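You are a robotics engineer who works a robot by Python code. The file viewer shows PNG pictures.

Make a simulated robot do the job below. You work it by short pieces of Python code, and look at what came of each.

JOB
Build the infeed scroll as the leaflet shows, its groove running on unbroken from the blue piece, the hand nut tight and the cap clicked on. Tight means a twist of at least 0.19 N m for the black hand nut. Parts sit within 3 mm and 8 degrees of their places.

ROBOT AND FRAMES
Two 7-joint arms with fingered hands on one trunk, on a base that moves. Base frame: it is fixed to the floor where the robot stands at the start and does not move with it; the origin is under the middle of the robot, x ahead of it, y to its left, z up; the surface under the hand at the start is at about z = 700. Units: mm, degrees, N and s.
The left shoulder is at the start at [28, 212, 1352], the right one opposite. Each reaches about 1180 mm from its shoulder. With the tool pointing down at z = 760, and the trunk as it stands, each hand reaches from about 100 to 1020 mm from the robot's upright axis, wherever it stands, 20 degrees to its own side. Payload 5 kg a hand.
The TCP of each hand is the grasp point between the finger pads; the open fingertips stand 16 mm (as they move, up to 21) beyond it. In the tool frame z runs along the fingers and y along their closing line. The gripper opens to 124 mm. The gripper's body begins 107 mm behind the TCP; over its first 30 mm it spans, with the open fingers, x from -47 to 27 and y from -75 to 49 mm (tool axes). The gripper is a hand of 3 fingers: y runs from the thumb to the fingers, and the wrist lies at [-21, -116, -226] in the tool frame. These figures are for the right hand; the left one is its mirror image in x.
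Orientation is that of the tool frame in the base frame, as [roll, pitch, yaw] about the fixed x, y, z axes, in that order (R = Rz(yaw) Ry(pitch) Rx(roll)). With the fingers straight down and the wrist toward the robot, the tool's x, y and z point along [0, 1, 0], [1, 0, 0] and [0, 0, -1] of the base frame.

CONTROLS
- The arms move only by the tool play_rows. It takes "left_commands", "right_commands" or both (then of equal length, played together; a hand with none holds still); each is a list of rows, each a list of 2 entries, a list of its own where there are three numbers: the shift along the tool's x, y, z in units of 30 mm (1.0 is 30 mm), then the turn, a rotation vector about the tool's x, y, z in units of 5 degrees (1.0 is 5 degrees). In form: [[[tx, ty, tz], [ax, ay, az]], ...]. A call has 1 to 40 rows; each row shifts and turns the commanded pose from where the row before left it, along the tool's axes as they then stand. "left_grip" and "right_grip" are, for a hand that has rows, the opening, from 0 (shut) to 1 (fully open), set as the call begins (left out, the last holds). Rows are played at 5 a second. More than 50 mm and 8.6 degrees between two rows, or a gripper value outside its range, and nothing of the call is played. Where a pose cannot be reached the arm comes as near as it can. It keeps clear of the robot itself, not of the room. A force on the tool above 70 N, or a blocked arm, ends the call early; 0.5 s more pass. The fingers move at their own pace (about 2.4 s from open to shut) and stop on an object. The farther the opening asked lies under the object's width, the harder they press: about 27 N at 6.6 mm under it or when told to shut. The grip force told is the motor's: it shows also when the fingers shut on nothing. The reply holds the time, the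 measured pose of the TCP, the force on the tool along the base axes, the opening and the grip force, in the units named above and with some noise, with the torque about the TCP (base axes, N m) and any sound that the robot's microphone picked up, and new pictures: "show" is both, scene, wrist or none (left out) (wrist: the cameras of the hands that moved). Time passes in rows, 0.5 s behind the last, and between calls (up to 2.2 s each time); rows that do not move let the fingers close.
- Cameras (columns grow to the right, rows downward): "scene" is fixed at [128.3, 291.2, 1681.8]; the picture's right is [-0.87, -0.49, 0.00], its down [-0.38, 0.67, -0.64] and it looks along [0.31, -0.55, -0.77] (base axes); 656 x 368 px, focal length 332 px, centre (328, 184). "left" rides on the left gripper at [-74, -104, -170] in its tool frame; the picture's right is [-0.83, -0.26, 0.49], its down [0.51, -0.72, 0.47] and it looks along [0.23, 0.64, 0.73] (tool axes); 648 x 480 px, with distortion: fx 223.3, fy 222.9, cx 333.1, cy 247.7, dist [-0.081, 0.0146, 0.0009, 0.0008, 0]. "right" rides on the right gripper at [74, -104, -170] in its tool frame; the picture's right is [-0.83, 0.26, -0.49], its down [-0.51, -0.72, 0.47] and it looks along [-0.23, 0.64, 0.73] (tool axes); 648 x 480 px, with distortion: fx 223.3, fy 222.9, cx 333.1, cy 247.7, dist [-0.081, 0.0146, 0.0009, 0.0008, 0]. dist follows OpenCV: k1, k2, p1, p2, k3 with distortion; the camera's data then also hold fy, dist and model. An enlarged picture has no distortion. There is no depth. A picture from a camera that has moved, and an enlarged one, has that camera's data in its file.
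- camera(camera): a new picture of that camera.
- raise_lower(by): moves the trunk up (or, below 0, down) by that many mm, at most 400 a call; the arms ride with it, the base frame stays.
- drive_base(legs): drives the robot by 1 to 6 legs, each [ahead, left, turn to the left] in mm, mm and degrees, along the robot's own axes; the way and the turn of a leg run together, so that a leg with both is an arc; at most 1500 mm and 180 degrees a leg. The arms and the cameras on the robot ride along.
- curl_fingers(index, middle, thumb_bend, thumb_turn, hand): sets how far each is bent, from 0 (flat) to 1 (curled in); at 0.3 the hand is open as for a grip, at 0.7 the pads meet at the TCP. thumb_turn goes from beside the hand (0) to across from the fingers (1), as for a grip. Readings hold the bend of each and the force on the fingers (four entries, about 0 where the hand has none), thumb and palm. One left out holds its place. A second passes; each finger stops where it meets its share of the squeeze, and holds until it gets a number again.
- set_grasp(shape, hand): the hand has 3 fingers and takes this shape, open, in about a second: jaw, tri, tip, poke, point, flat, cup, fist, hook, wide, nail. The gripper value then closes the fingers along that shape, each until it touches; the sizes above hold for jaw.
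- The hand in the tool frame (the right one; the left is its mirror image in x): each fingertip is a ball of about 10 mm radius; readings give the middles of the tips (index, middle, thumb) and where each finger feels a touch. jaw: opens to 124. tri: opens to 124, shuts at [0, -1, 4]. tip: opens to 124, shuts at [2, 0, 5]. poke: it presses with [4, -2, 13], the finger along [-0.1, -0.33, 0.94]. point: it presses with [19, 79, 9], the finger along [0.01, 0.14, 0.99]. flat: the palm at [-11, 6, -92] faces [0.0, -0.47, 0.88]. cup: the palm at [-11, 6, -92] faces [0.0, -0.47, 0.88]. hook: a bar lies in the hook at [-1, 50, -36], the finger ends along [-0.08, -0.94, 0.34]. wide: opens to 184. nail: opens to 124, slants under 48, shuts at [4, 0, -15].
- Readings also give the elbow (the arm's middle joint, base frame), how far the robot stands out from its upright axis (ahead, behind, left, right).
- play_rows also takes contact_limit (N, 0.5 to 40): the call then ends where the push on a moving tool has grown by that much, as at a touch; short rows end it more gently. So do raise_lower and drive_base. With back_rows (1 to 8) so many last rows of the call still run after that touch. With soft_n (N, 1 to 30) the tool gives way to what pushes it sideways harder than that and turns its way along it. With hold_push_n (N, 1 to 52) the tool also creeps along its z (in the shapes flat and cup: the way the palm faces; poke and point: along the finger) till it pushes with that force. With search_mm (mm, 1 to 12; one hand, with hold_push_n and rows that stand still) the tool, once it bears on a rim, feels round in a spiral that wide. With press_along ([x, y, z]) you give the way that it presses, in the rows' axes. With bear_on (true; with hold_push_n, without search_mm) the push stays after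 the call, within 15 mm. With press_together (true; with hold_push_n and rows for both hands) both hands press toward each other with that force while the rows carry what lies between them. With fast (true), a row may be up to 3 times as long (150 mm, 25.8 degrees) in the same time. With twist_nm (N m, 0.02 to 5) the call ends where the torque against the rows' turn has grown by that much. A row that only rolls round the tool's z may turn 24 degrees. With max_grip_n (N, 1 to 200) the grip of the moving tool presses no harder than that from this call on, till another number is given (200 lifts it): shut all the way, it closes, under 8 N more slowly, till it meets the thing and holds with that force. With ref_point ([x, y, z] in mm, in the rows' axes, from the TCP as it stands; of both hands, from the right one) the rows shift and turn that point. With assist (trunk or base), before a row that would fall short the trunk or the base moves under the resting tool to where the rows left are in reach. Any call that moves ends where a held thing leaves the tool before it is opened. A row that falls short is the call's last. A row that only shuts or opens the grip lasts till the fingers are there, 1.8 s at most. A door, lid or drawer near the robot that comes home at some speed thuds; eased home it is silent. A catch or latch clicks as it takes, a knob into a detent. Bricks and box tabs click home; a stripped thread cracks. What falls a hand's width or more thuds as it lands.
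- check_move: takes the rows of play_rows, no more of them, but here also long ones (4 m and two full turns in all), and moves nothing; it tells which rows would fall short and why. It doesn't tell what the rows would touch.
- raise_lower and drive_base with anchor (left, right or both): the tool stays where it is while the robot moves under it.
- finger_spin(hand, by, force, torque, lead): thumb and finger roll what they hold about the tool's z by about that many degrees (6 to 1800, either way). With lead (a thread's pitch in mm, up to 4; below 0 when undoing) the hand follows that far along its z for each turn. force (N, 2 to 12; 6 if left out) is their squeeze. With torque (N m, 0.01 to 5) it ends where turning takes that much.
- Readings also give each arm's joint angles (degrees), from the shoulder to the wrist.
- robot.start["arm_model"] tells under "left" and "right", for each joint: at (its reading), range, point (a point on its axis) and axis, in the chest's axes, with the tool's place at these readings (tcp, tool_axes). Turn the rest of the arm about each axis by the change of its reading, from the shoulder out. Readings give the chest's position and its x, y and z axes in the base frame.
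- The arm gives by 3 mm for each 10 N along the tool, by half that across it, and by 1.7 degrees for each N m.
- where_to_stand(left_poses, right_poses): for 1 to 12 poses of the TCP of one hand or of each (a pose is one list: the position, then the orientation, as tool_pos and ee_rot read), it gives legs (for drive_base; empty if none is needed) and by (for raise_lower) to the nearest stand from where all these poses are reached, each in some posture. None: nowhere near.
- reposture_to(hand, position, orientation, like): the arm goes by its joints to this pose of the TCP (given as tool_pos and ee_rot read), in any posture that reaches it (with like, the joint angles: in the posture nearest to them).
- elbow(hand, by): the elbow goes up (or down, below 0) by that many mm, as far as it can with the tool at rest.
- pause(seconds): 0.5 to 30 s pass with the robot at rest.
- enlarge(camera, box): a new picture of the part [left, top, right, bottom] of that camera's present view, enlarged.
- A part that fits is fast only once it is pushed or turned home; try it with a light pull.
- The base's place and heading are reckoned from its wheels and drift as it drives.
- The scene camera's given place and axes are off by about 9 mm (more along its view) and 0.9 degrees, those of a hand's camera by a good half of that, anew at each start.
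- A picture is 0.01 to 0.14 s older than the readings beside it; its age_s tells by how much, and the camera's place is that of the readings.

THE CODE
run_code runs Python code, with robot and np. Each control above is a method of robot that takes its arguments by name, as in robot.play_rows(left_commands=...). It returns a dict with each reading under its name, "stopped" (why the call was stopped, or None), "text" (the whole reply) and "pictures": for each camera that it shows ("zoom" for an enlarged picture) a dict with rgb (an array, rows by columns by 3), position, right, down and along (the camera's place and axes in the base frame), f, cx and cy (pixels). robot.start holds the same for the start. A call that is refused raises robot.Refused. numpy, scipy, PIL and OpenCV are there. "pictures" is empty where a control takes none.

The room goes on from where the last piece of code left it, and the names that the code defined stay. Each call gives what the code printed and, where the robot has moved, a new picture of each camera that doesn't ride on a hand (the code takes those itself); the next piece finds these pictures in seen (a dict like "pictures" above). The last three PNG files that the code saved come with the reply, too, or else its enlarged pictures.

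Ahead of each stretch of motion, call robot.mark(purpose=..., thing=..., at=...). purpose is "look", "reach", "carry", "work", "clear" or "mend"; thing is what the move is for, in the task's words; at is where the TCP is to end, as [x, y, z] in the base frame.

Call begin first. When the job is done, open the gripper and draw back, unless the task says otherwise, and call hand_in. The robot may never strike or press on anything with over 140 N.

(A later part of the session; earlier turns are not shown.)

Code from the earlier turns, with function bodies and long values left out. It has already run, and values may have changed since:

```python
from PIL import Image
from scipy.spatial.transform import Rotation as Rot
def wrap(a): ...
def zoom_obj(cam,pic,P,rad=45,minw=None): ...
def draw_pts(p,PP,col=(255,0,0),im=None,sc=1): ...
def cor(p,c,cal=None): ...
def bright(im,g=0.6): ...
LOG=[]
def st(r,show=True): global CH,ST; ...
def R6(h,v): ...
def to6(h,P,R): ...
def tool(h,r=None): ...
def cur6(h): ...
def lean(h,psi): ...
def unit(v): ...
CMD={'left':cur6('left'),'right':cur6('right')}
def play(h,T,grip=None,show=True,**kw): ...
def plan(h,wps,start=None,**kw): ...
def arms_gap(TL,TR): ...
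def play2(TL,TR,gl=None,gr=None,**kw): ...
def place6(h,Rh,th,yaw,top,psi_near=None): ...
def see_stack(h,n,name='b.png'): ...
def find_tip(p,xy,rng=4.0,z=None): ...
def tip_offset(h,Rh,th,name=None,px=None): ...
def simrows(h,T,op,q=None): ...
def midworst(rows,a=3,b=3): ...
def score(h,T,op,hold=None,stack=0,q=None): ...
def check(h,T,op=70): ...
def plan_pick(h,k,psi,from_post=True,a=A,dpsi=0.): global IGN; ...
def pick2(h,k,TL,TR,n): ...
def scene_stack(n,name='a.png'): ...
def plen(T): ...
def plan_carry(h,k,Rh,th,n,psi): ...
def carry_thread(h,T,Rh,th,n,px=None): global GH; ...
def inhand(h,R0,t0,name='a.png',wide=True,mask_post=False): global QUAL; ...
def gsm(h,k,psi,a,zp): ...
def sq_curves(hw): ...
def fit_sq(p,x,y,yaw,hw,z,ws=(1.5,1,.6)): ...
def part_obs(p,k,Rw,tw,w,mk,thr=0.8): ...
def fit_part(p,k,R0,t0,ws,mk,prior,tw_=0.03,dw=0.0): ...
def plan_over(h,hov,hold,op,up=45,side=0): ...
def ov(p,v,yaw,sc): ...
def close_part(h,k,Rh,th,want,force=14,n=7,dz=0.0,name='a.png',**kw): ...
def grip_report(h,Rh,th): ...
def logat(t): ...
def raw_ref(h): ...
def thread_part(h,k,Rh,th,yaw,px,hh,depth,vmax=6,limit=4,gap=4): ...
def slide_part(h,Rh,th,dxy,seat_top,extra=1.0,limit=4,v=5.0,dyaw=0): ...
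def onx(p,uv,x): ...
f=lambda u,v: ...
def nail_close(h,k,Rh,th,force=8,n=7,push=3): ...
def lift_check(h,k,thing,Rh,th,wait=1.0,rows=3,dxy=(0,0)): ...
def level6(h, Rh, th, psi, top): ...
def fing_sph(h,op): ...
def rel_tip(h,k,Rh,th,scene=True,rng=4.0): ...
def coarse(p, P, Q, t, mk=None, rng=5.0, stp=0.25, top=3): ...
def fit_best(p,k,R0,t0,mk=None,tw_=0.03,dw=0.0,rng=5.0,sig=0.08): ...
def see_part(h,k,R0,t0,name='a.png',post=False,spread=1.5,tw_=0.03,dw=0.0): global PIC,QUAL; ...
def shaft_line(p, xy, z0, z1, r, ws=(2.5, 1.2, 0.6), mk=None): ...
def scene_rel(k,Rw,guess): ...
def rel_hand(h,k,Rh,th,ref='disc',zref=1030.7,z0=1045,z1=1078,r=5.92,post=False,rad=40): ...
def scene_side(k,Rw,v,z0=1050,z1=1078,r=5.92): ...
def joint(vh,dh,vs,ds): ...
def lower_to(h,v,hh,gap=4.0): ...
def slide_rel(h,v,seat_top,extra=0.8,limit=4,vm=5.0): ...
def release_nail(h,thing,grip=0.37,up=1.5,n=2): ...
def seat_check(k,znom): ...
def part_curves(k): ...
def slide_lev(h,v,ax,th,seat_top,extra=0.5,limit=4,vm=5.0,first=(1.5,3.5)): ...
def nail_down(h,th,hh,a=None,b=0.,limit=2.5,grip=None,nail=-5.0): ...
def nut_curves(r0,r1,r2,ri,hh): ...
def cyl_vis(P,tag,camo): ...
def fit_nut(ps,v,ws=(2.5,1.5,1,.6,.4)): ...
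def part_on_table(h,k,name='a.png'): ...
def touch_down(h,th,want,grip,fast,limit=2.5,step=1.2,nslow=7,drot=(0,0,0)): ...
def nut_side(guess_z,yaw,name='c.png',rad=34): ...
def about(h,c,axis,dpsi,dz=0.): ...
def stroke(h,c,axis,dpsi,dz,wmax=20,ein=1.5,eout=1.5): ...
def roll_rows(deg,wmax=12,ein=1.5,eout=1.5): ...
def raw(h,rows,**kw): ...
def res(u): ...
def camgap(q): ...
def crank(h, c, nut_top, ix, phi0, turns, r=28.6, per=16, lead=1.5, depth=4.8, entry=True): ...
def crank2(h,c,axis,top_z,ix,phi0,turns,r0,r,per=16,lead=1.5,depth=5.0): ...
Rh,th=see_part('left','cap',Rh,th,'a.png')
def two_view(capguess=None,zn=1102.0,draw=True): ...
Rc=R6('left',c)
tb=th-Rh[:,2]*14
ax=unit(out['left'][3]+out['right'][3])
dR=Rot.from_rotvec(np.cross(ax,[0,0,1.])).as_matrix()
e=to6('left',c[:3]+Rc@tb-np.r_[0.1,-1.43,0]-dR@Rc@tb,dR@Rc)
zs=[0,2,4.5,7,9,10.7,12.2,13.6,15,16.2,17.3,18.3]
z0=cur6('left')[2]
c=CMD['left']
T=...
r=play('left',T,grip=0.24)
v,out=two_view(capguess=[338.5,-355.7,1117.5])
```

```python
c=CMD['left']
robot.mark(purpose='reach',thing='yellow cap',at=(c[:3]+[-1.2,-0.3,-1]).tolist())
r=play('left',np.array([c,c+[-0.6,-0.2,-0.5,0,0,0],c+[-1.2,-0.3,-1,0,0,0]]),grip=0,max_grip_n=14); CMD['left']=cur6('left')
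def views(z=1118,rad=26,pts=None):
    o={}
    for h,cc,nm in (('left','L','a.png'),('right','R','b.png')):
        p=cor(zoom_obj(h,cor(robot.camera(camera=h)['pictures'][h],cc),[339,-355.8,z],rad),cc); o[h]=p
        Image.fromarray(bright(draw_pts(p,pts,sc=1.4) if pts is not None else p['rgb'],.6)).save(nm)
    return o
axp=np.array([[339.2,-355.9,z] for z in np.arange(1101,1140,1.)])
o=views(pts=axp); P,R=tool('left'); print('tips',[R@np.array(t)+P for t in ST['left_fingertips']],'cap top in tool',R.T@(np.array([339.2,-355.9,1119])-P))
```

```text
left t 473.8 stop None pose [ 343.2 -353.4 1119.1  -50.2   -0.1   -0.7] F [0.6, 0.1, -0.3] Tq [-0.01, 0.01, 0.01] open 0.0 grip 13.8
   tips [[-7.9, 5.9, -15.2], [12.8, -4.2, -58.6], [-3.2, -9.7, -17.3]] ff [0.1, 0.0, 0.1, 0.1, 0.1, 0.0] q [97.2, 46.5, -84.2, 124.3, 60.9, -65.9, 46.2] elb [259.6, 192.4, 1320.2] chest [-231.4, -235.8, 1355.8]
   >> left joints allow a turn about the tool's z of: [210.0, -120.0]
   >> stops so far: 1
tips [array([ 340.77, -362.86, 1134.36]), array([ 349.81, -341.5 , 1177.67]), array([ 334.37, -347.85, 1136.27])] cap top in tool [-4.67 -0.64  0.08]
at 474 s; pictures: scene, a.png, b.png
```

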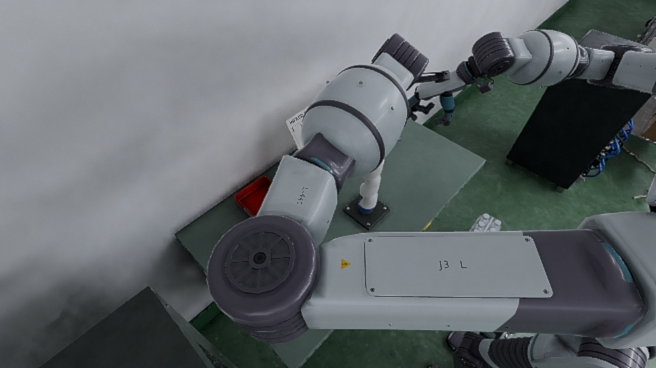

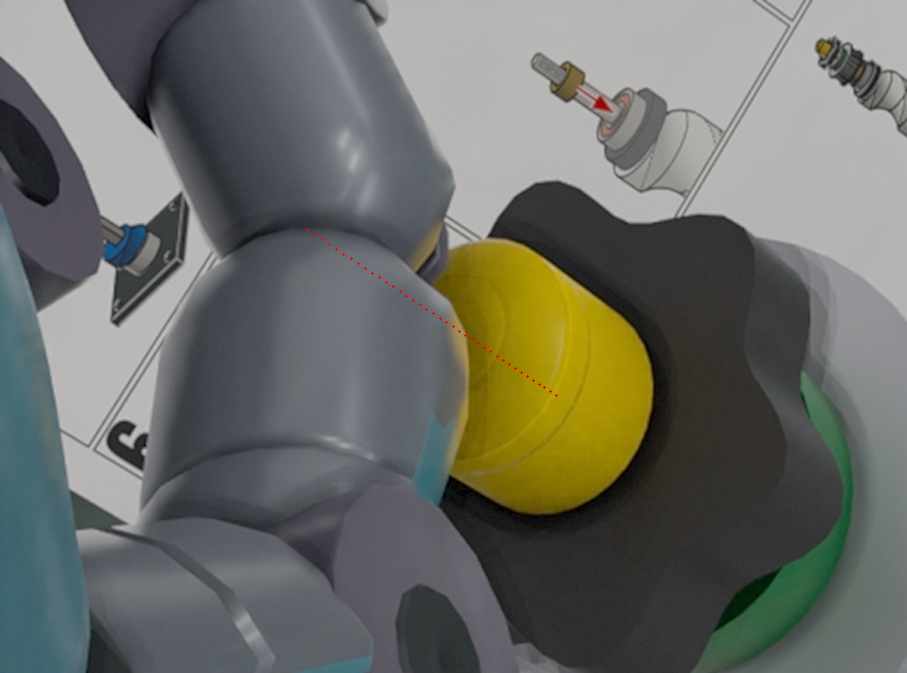

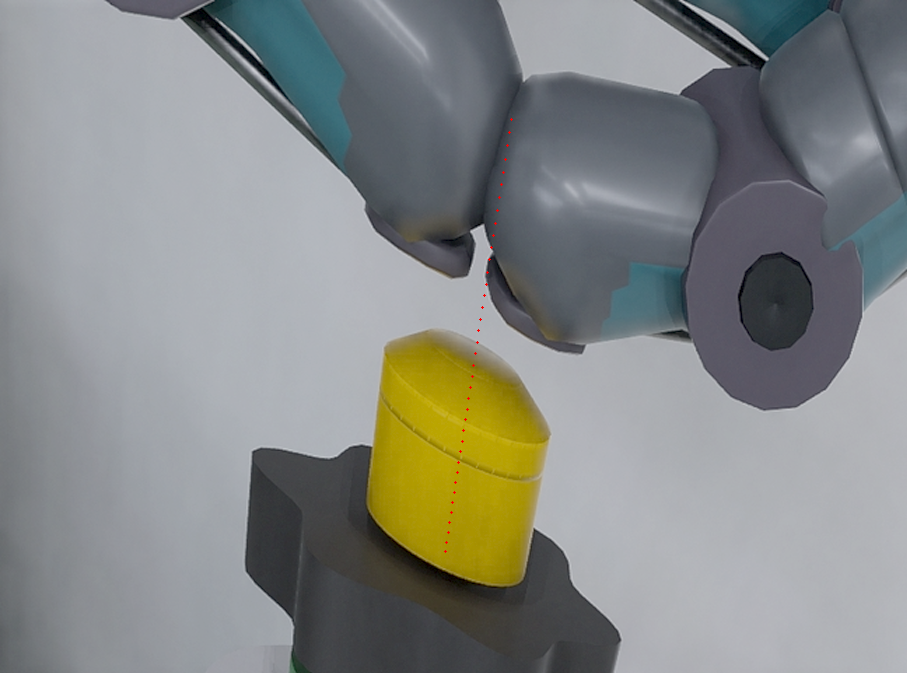

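```python
c=CMD['left']; z0=cur6('left')[2]
robot.mark(purpose='work',thing='yellow cap',at=(c[:3]+[1.2,0.3,-8]).tolist())
T=np.array([c]+[c+[1.2,0.3,0,0,0,0]]*8)
r=play('left',T,hold_push_n=20); CMD['left']=cur6('left'); print('went',z0-cur6('left')[2]); print([ (k,r[k]) for k in r if 'sound' in k or 'heard' in k])
o=views()
```

```text
left t 475.5 stop None pose [ 344.9 -353.9 1109.5  -50.1   -0.1   -1.2] F [-1.2, 1.2, 20.1] Tq [-0.1, 0.13, 0.02] open 0.0 grip 13.6
   tips [[-7.7, 4.0, -16.5], [12.5, -3.9, -70.7], [-3.2, -8.0, -18.9]] ff [0.0, 0.0, 0.1, 0.1, 0.0, 0.0] q [96.0, 46.6, -84.3, 124.0, 59.6, -65.0, 46.2] elb [259.3, 193.4, 1311.0] chest [-233.5, -235.8, 1357.5]
   >> left_mean force: [0.54, 0.97, 15.42]
   >> right_mean force: [0.31, -0.03, -0.07]
   >> left joints allow a turn about the tool's z of: [210.0, -120.0]
   >> heard: snap
   >> stops so far: 1
went 9.599999999999909
[('heard', 'snap')]
at 476 s; pictures: scene, a.png, b.png
```

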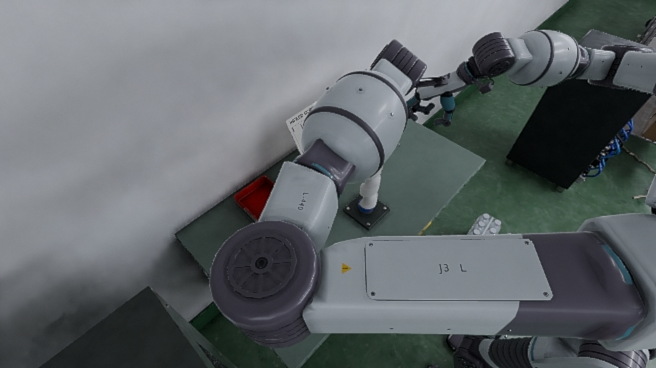

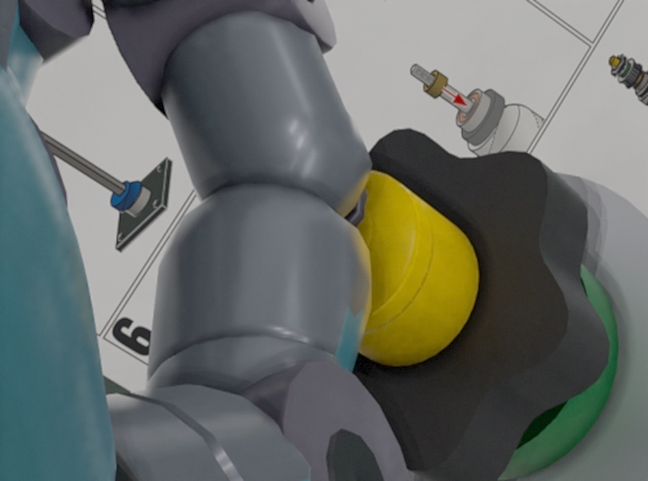

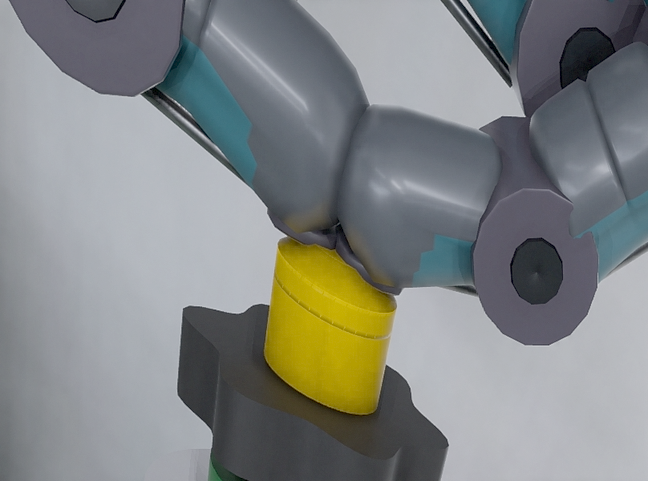

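```python
c=CMD['left']
robot.mark(purpose='reach',thing='yellow cap',at=(c[:3]+[0,0,6]).tolist())
T=np.array([c+[0,0,z,0,0,0] for z in (0,9,12,12)])
r=play('left',T,grip=0.215); CMD['left']=cur6('left')
v,out=two_view(capguess=[338.5,-355.7,1116])
P,R=tool('left'); print('cap axis in tool',R.T@(np.r_[out['left'][1][:2],1112]-P))
```

```text
left t 476.4 stop None pose [ 344.6 -352.9 1113.3  -50.1   -0.2   -0.8] F [-0.2, 0.0, 0.5] Tq [0.01, -0.01, 0.04] open 26.7 grip 0.1
   tips [[-3.9, 23.0, -14.1], [12.5, -4.5, -57.3], [-2.8, -23.5, -16.1]] ff [0.0, 0.1, 0.1, 0.1, 0.0, 0.1] q [96.4, 46.4, -84.0, 124.1, 60.2, -65.7, 46.0] elb [259.4, 192.8, 1311.0] chest [-231.0, -236.3, 1356.3]
   >> left joints allow a turn about the tool's z of: [210.0, -120.0]
   >> stops so far: 1
left nut [ 337.86 -355.85 1100.73] yaw 59.1 q 84 | cap bottom [ 338.33 -356.03 1100.3 ] axis [-1.   0.3] q 49 | diff [ 0.48 -0.18 -0.42]
right nut [ 338.3  -357.04 1103.16] yaw 59.0 q 97 | cap bottom [ 336.59 -358.16 1104.32] axis [-1.  -0.8] q 45 | diff [-1.71 -1.12  1.16]
nut [ 337.76 -356.28 1102.48] [1.13 1.13] cap bottom [ 337.67 -356.3  1102.92] [1.14 1.14] => cap bottom - nut top [-0.09 -0.02  0.44]
cap axis in tool [-7.07 -2.08  1.25]
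at 476 s; pictures: scene, a.png, b.png
```

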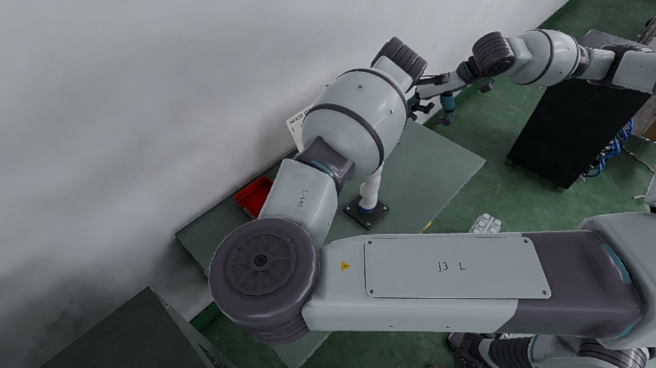

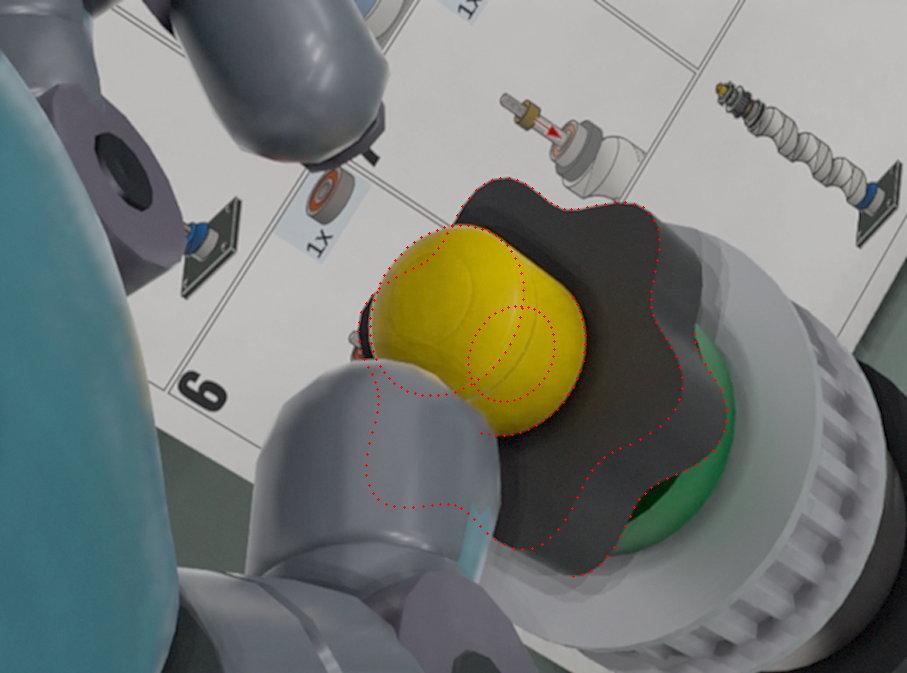

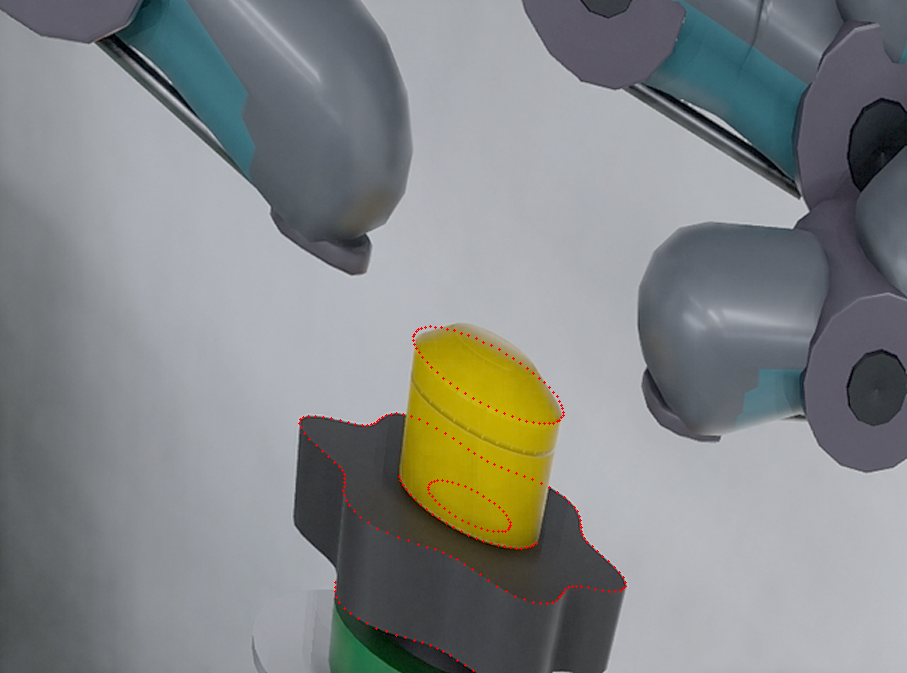

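```python
c=CMD['left']
robot.mark(purpose='reach',thing='yellow cap',at=(c[:3]+[-1.8,-0.7,-16]).tolist())
T=np.array([c+np.r_[np.array([-1.8,-0.7])*min(1,i),-z,0,0,0] for i,z in enumerate((0,4,9,13,15,16.2))])
r=play('left',T,contact_limit=2.5)
c=CMD['left']; r=play('left',np.array([c]*4),grip=0,max_grip_n=8)
v,out=two_view(capguess=[338.5,-355.7,1116])
```

```text
left t 477.7 stop None pose [ 343.3 -354.4 1096.9  -50.1   -0.2   -0.8] F [0.5, 0.2, 0.7] Tq [0.01, -0.01, 0.01] open 26.5 grip 0.1
   tips [[-3.5, 22.3, -15.1], [12.5, -4.5, -57.3], [-2.8, -23.5, -16.1]] ff [0.0, 0.0, 0.0, 0.0, 0.0, 0.1] q [94.9, 46.4, -84.5, 124.2, 58.3, -65.1, 46.4] elb [254.4, 193.1, 1302.3] chest [-230.7, -236.3, 1356.3]
   >> left joints allow a turn about the tool's z of: [210.0, -120.0]
   >> stops so far: 1
left t 479.7 stop None pose [ 343.6 -354.6 1096.8  -50.1   -0.2   -0.6] F [0.8, -1.0, 1.2] Tq [0.03, 0.02, 0.01] open 11.9 grip 8.1
   tips [[-5.3, 14.5, -13.6], [12.8, -3.9, -68.4], [-2.8, -19.2, -16.8]] ff [7.1, 0.0, 0.1, 0.0, 5.5, 0.0] q [94.9, 46.4, -84.5, 124.1, 58.3, -65.1, 46.4] elb [254.4, 193.1, 1302.3] chest [-230.6, -236.5, 1356.3]
   >> left_mean force: [0.78, -0.47, 0.07]
   >> left_touch: [[-5.1, 7.2, -14.6], -, [-5.4, -9.7, -17.1]]
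   >> right_mean force: [0.12, 0.23, 0.11]
   >> left joints allow a turn about the tool's z of: [210.0, -120.0]
   >> stops so far: 1
left nut [ 338.19 -355.66 1103.27] yaw 59.2 q 77 | cap bottom [ 337.49 -355.41 1104.47] axis [0.  0.1] q 32 | diff [-0.71  0.25  1.2 ]
right nut [ 337.03 -356.34 1101.65] yaw 59.2 q 80 | cap bottom [ 335.1  -357.72 1102.91] axis [-1.1 -0.5] q 48 | diff [-1.93 -1.38  1.26]
nut [ 338.98 -355.64 1101.33] [0.64 0.64] cap bottom [ 339.02 -355.63 1101.67] [0.55 0.55] => cap bottom - nut top [0.04 0.01 0.33]
at 480 s; pictures: scene, a.png, b.png
```

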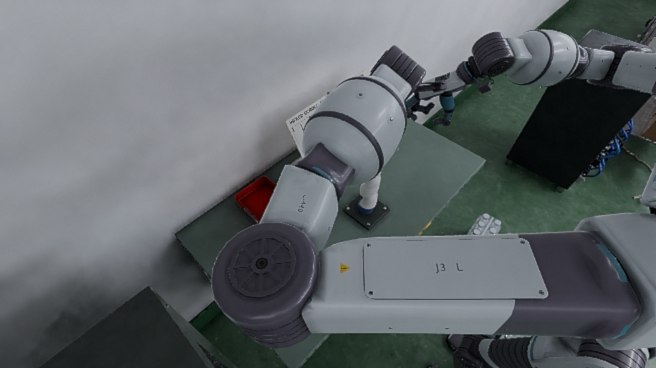

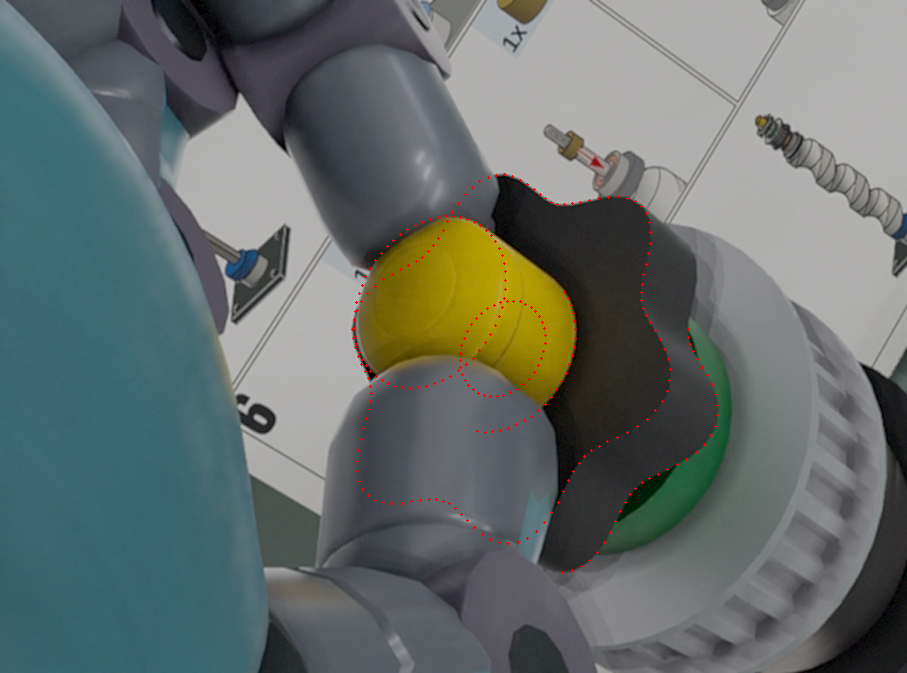

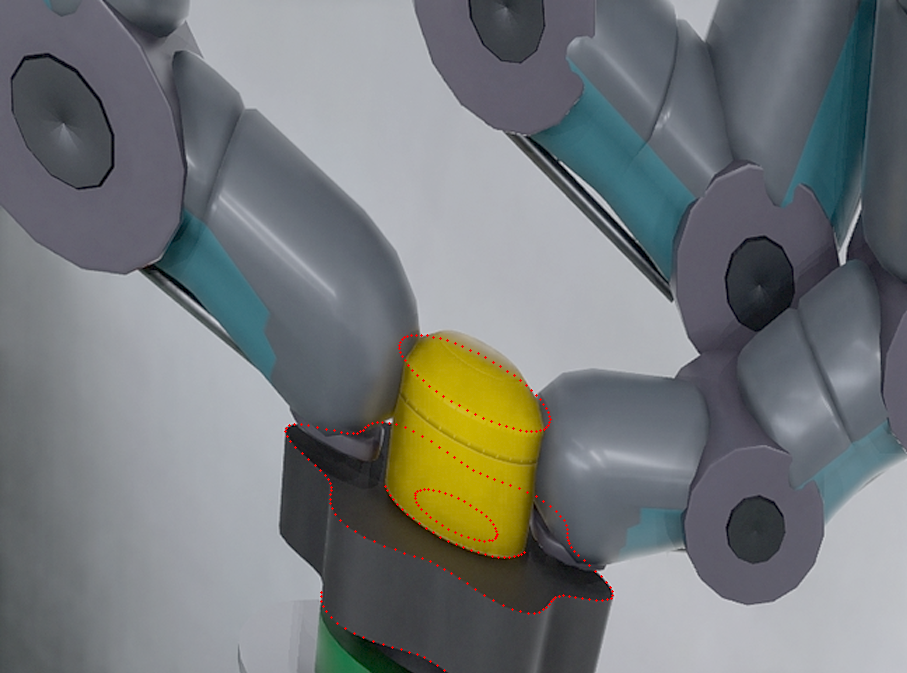

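```python
c=CMD['left']
robot.mark(purpose='work',thing='yellow cap',at=(c[:3]+[0,0,2.5]).tolist())
T=np.array([c+[0,0,z,0,0,0] for z in (0,0.6,1.2,1.8,2.4,3.0,3.0,3.0)])
r=play('left',T,contact_limit=2.5)
v,out=two_view(capguess=[338.5,-355.7,1116])
```

```text
left t 481.3 stop stopped in row 5 (left hand): the force on the tool changed by as much as was asked; the commanded pose now lies on the row's line, as far along as the tool got pose [ 343.8 -354.7 1097.2  -50.1   -0.2   -0.6] F [0.8, -0.2, -0.3] Tq [0.01, 0.01, 0.01] open 11.1 grip 7.6
   tips [[-5.2, 14.4, -13.9], [12.6, -2.1, -69.8], [-1.9, -18.7, -15.8]] ff [6.8, 0.0, 0.0, 0.0, 6.1, 0.0] q [94.9, 46.4, -84.4, 124.1, 58.4, -65.1, 46.3] elb [254.4, 193.1, 1302.3] chest [-230.6, -236.4, 1356.4]
   >> left_touch: [[-4.6, 7.4, -14.6], -, [-4.7, -10.5, -16.2]]
   >> left joints allow a turn about the tool's z of: [210.0, -120.0]
   >> stops so far: 1
   >> stopped in row 5 (left hand): the force on the tool changed by as much as was asked; the commanded pose now lies on the row's line, as far along as the tool got
left nut [ 338.15 -355.7  1103.34] yaw 59.1 q 80 | cap bottom [ 338.25 -355.74 1103.34] axis [0.3 0.1] q 35 | diff [ 0.1  -0.04 -0.  ]
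right nut [ 337.1  -356.34 1101.69] yaw 58.9 q 76 | cap bottom [ 334.11 -358.27 1103.46] axis [-1.3 -1. ] q 43 | diff [-2.99 -1.93  1.77]
nut [ 338.95 -355.69 1101.4 ] [0.62 0.62] cap bottom [ 338.76 -355.68 1101.89] [0.54 0.54] => cap bottom - nut top [-0.19  0.01  0.5 ]
at 481 s; pictures: scene, a.png, b.png
```

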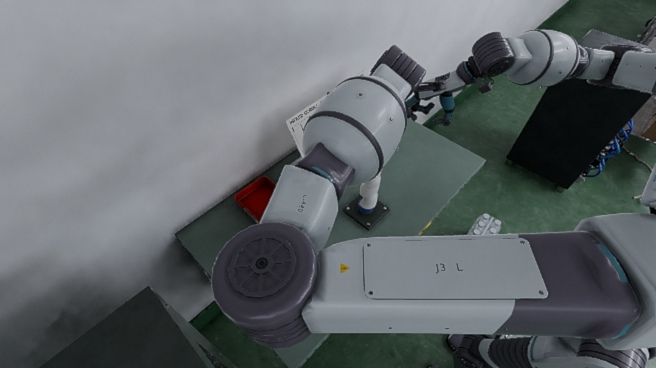

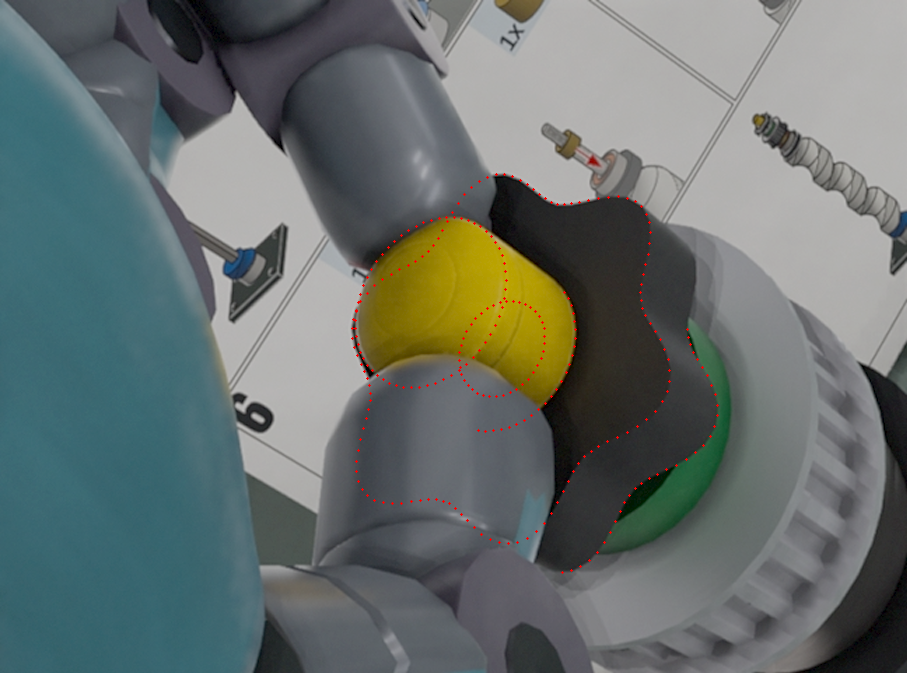

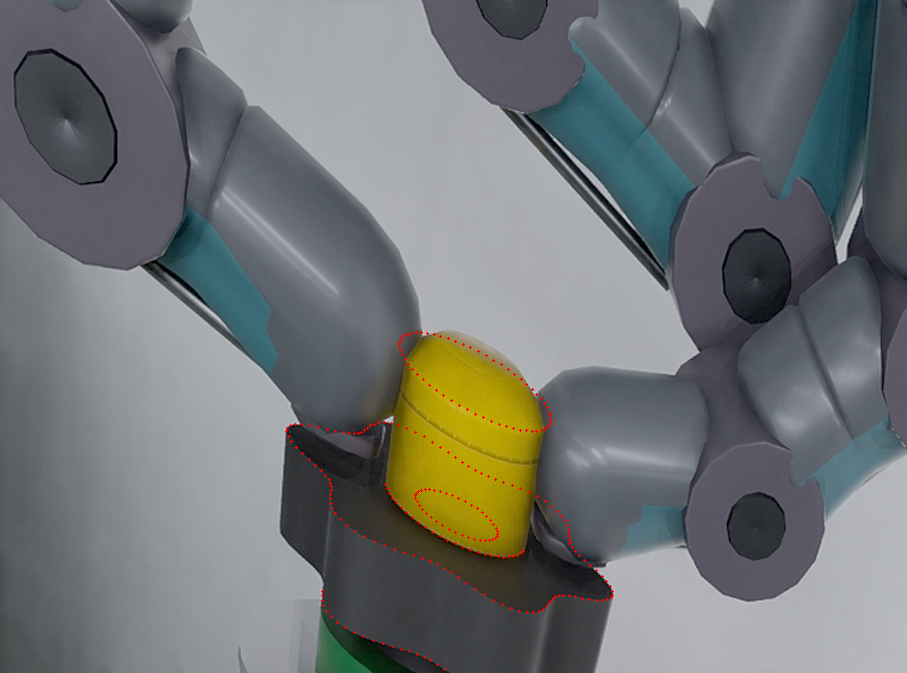

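```python
c=CMD['left']
end=np.array([400.,-120.,1000.,-30,0,0])
T=plan('left',[c+[0,0,30,0,0,0],c+np.r_[lean('left',c[3])*25+[0,70,45],0,0,0],end],blend=[20,120])
T=np.vstack([c,c+[0,0,0.5,0,0,0],T[1:]]); check('left',T,40); print(T.round(0)); print(min(arms_gap(T,[CMD['right']])))
pr=robot.camera(camera='right')['pictures']['right']; Image.fromarray(bright(pr['rgb'],.7)).save('a.png')
```

```text
rows 11 ikerr 0 q [ 85.  71. -87. 125.  50. -55.  49.] elb [ 119.  350. 1296.] {'f_post': (5, 0), 'f_stack': (-3, 0)}
  mid-way {'f_post': 27, 'f_stack': 31}
every row is in reach
[[ 344. -355. 1097.  -50.   -0.   -1.]
 [ 344. -355. 1098.  -50.   -0.   -1.]
 [ 344. -355. 1108.  -50.   -0.   -1.]
 [ 348. -337. 1130.  -50.   -0.   -1.]
 [ 357. -297. 1135.  -50.   -0.   -1.]
 [ 366. -259. 1121.  -47.   -0.   -1.]
 [ 374. -225. 1098.  -44.   -0.   -0.]
 [ 381. -194. 1071.  -40.   -0.   -0.]
 [ 389. -165. 1043.  -36.   -0.   -0.]
 [ 395. -140. 1019.  -33.   -0.   -0.]
 [ 399. -125. 1005.  -31.   -0.   -0.]
 [ 400. -120. 1000.  -30.   -0.   -0.]]
113
at 481 s; pictures: scene, a.png
```

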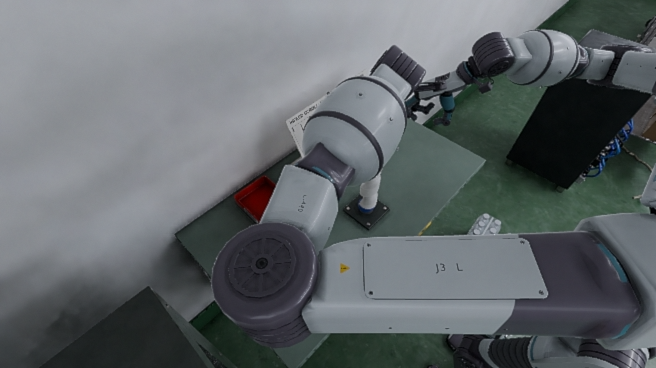

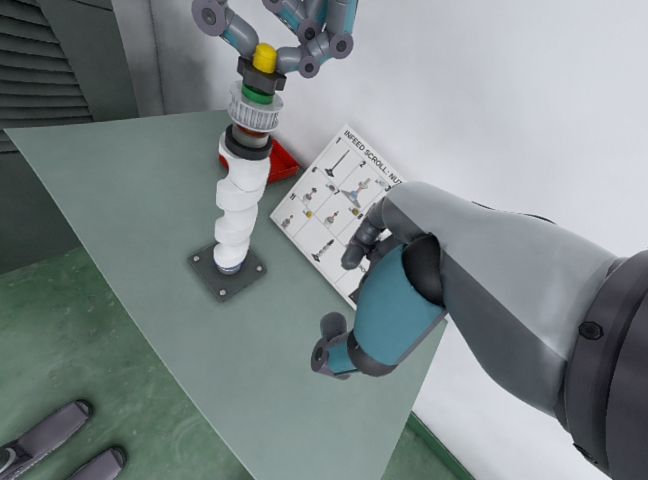

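```python
ln=lean('left',c[3])
T2=np.vstack([c,c,c+[0,0,1,0,0,0],c+[0,0,13,0,0,0],c+np.r_[ln*10+[0,3,32],0,0,0],c+np.r_[ln*18+[0,32,42],0,0,0],T[4]+[2,14,0,0,0,0],T[5]+[1,8,-2,0,0,0],T[6:]])
check('left',T2,40)
robot.mark(purpose='clear',thing='yellow cap',at=T2[-1][:3].tolist())
r=play('left',T2,grip=0.33)
pr=cor(robot.camera(camera='right')['pictures']['right'],'R')
Image.fromarray(bright(zoom_obj('right',pr,[338,-355,1070],65)['rgb'],.7)).save('a.png')
Image.fromarray(bright(zoom_obj('right',pr,[338,-355,900],130)['rgb'],1.0)).save('b.png')
pl=robot.camera(camera='left')['pictures']['left']; Image.fromarray(pl['rgb']).save('c.png')
```

```text
rows 13 ikerr 0 q [ 85.  71. -87. 125.  50. -55.  49.] elb [ 119.  350. 1296.] {'f_post': (5, 0), 'f_stack': (-3, 1)}
  mid-way {'f_post': 10, 'f_stack': 9}
every row is in reach
left t 485.5 stop None pose [ 399.4 -118.6 1001.   -29.8    0.2   -0.2] F [0.3, -0.1, -1.0] Tq [0.04, 0.01, 0.01] open 40.8 grip 0.0
   tips [[-2.3, 29.7, -14.3], [12.7, -3.9, -56.7], [-2.1, -32.0, -15.8]] ff [0.0, 0.0, 0.1, 0.1, 0.0, 0.0] q [85.2, 71.5, -86.6, 125.3, 49.6, -54.6, 49.4] elb [117.9, 351.5, 1297.2] chest [-231.5, -235.1, 1355.7]
   >> left joints allow a turn about the tool's z of: [210.0, -120.0]
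   >> stops so far: 1
at 486 s; pictures: scene, a.png, b.png, c.png
```

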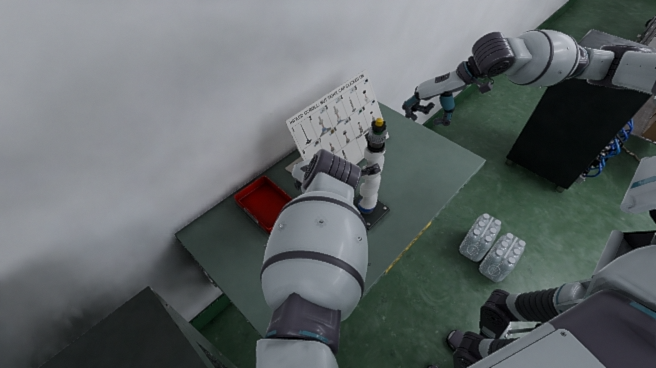

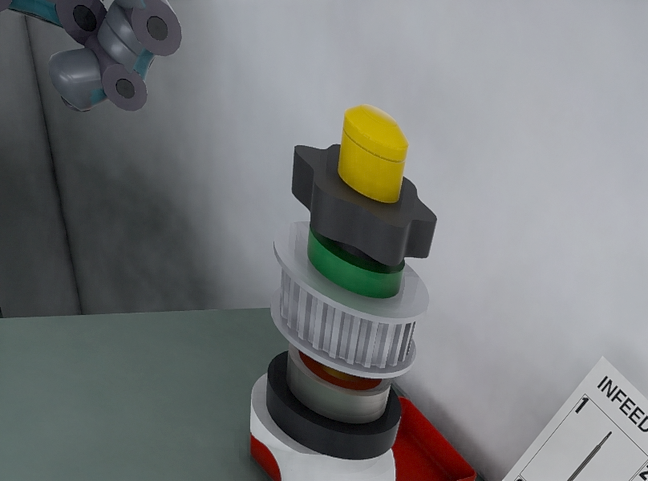

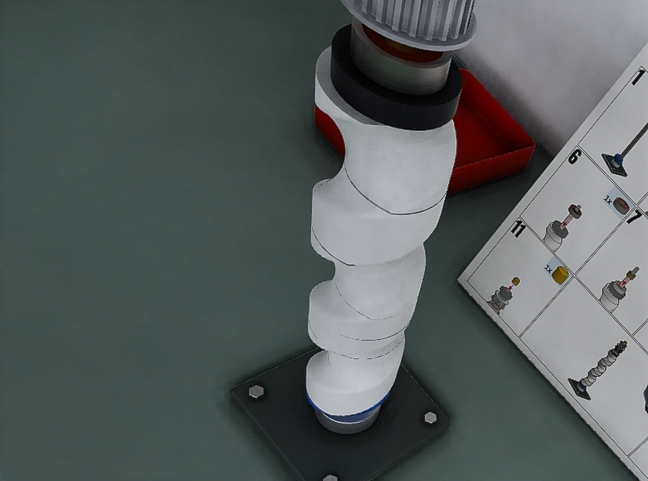

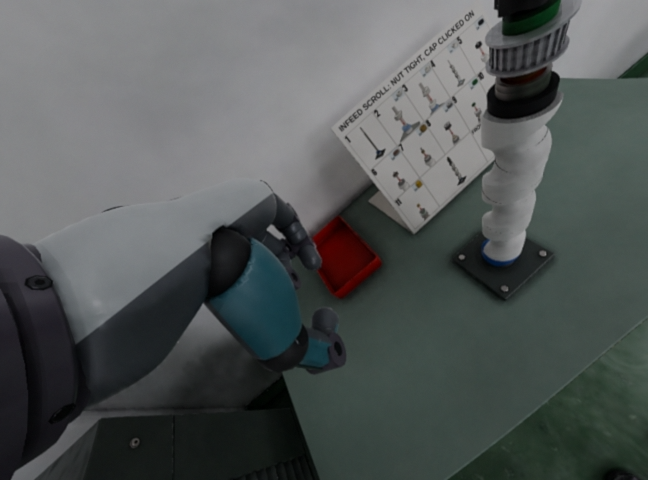

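```python
print(nut_side(1102,-1.0,name=None))
pl=cor(robot.camera(camera='left')['pictures']['left'],'L')
Image.fromarray(bright(zoom_obj('left',pl,[338,-355,900],150)['rgb'],.9)).save('a.png')
z=robot.enlarge(camera='left',box=[325,5,525,240])['pictures']['zoom']; Image.fromarray(z['rgb']).resize((z['rgb'].shape[1]*2,z['rgb'].shape[0]*2),Image.LANCZOS).save('b.png')
z=robot.enlarge(camera='scene',box=[225,65,495,245])['pictures']['zoom']; Image.fromarray(z['rgb']).save('c.png')
print([ (l['time_s'],l['heard']) for l in LOG if l.get('heard')])
```

```text
nut top over washer 17.06 across 0.36 yaw 59.1 tilt [ 0.1 -0. ] q 114 52
(np.float64(17.059161076982036), np.float64(-0.8823828936975143))
[(248.2, 'thud'), (475.5, 'snap')]
at 486 s; pictures: a.png, b.png, c.png
```

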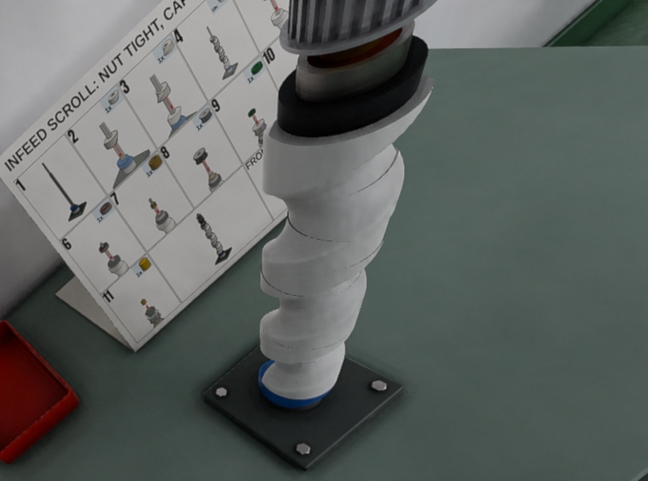

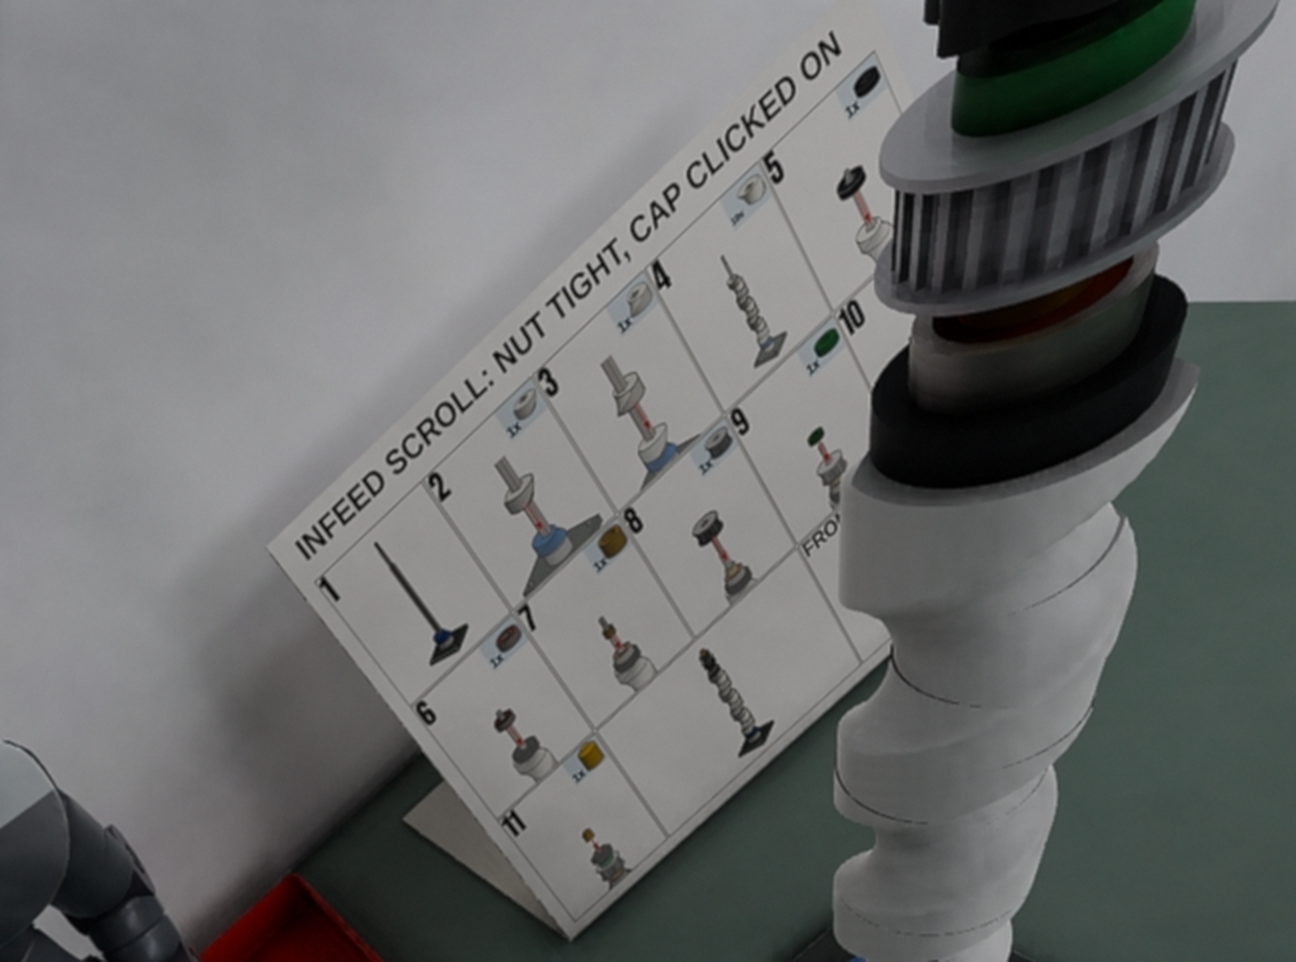

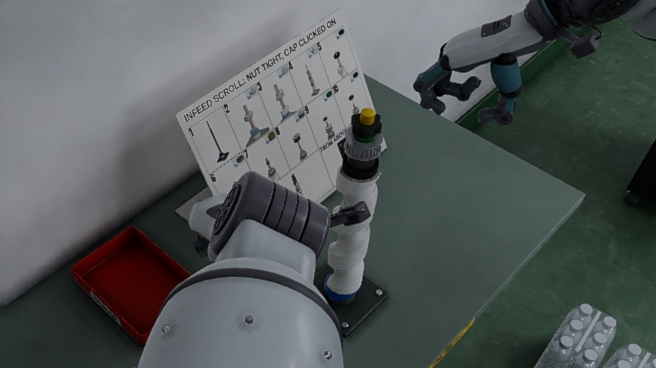

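Request:
hand_in()

```text
Handed in.
```

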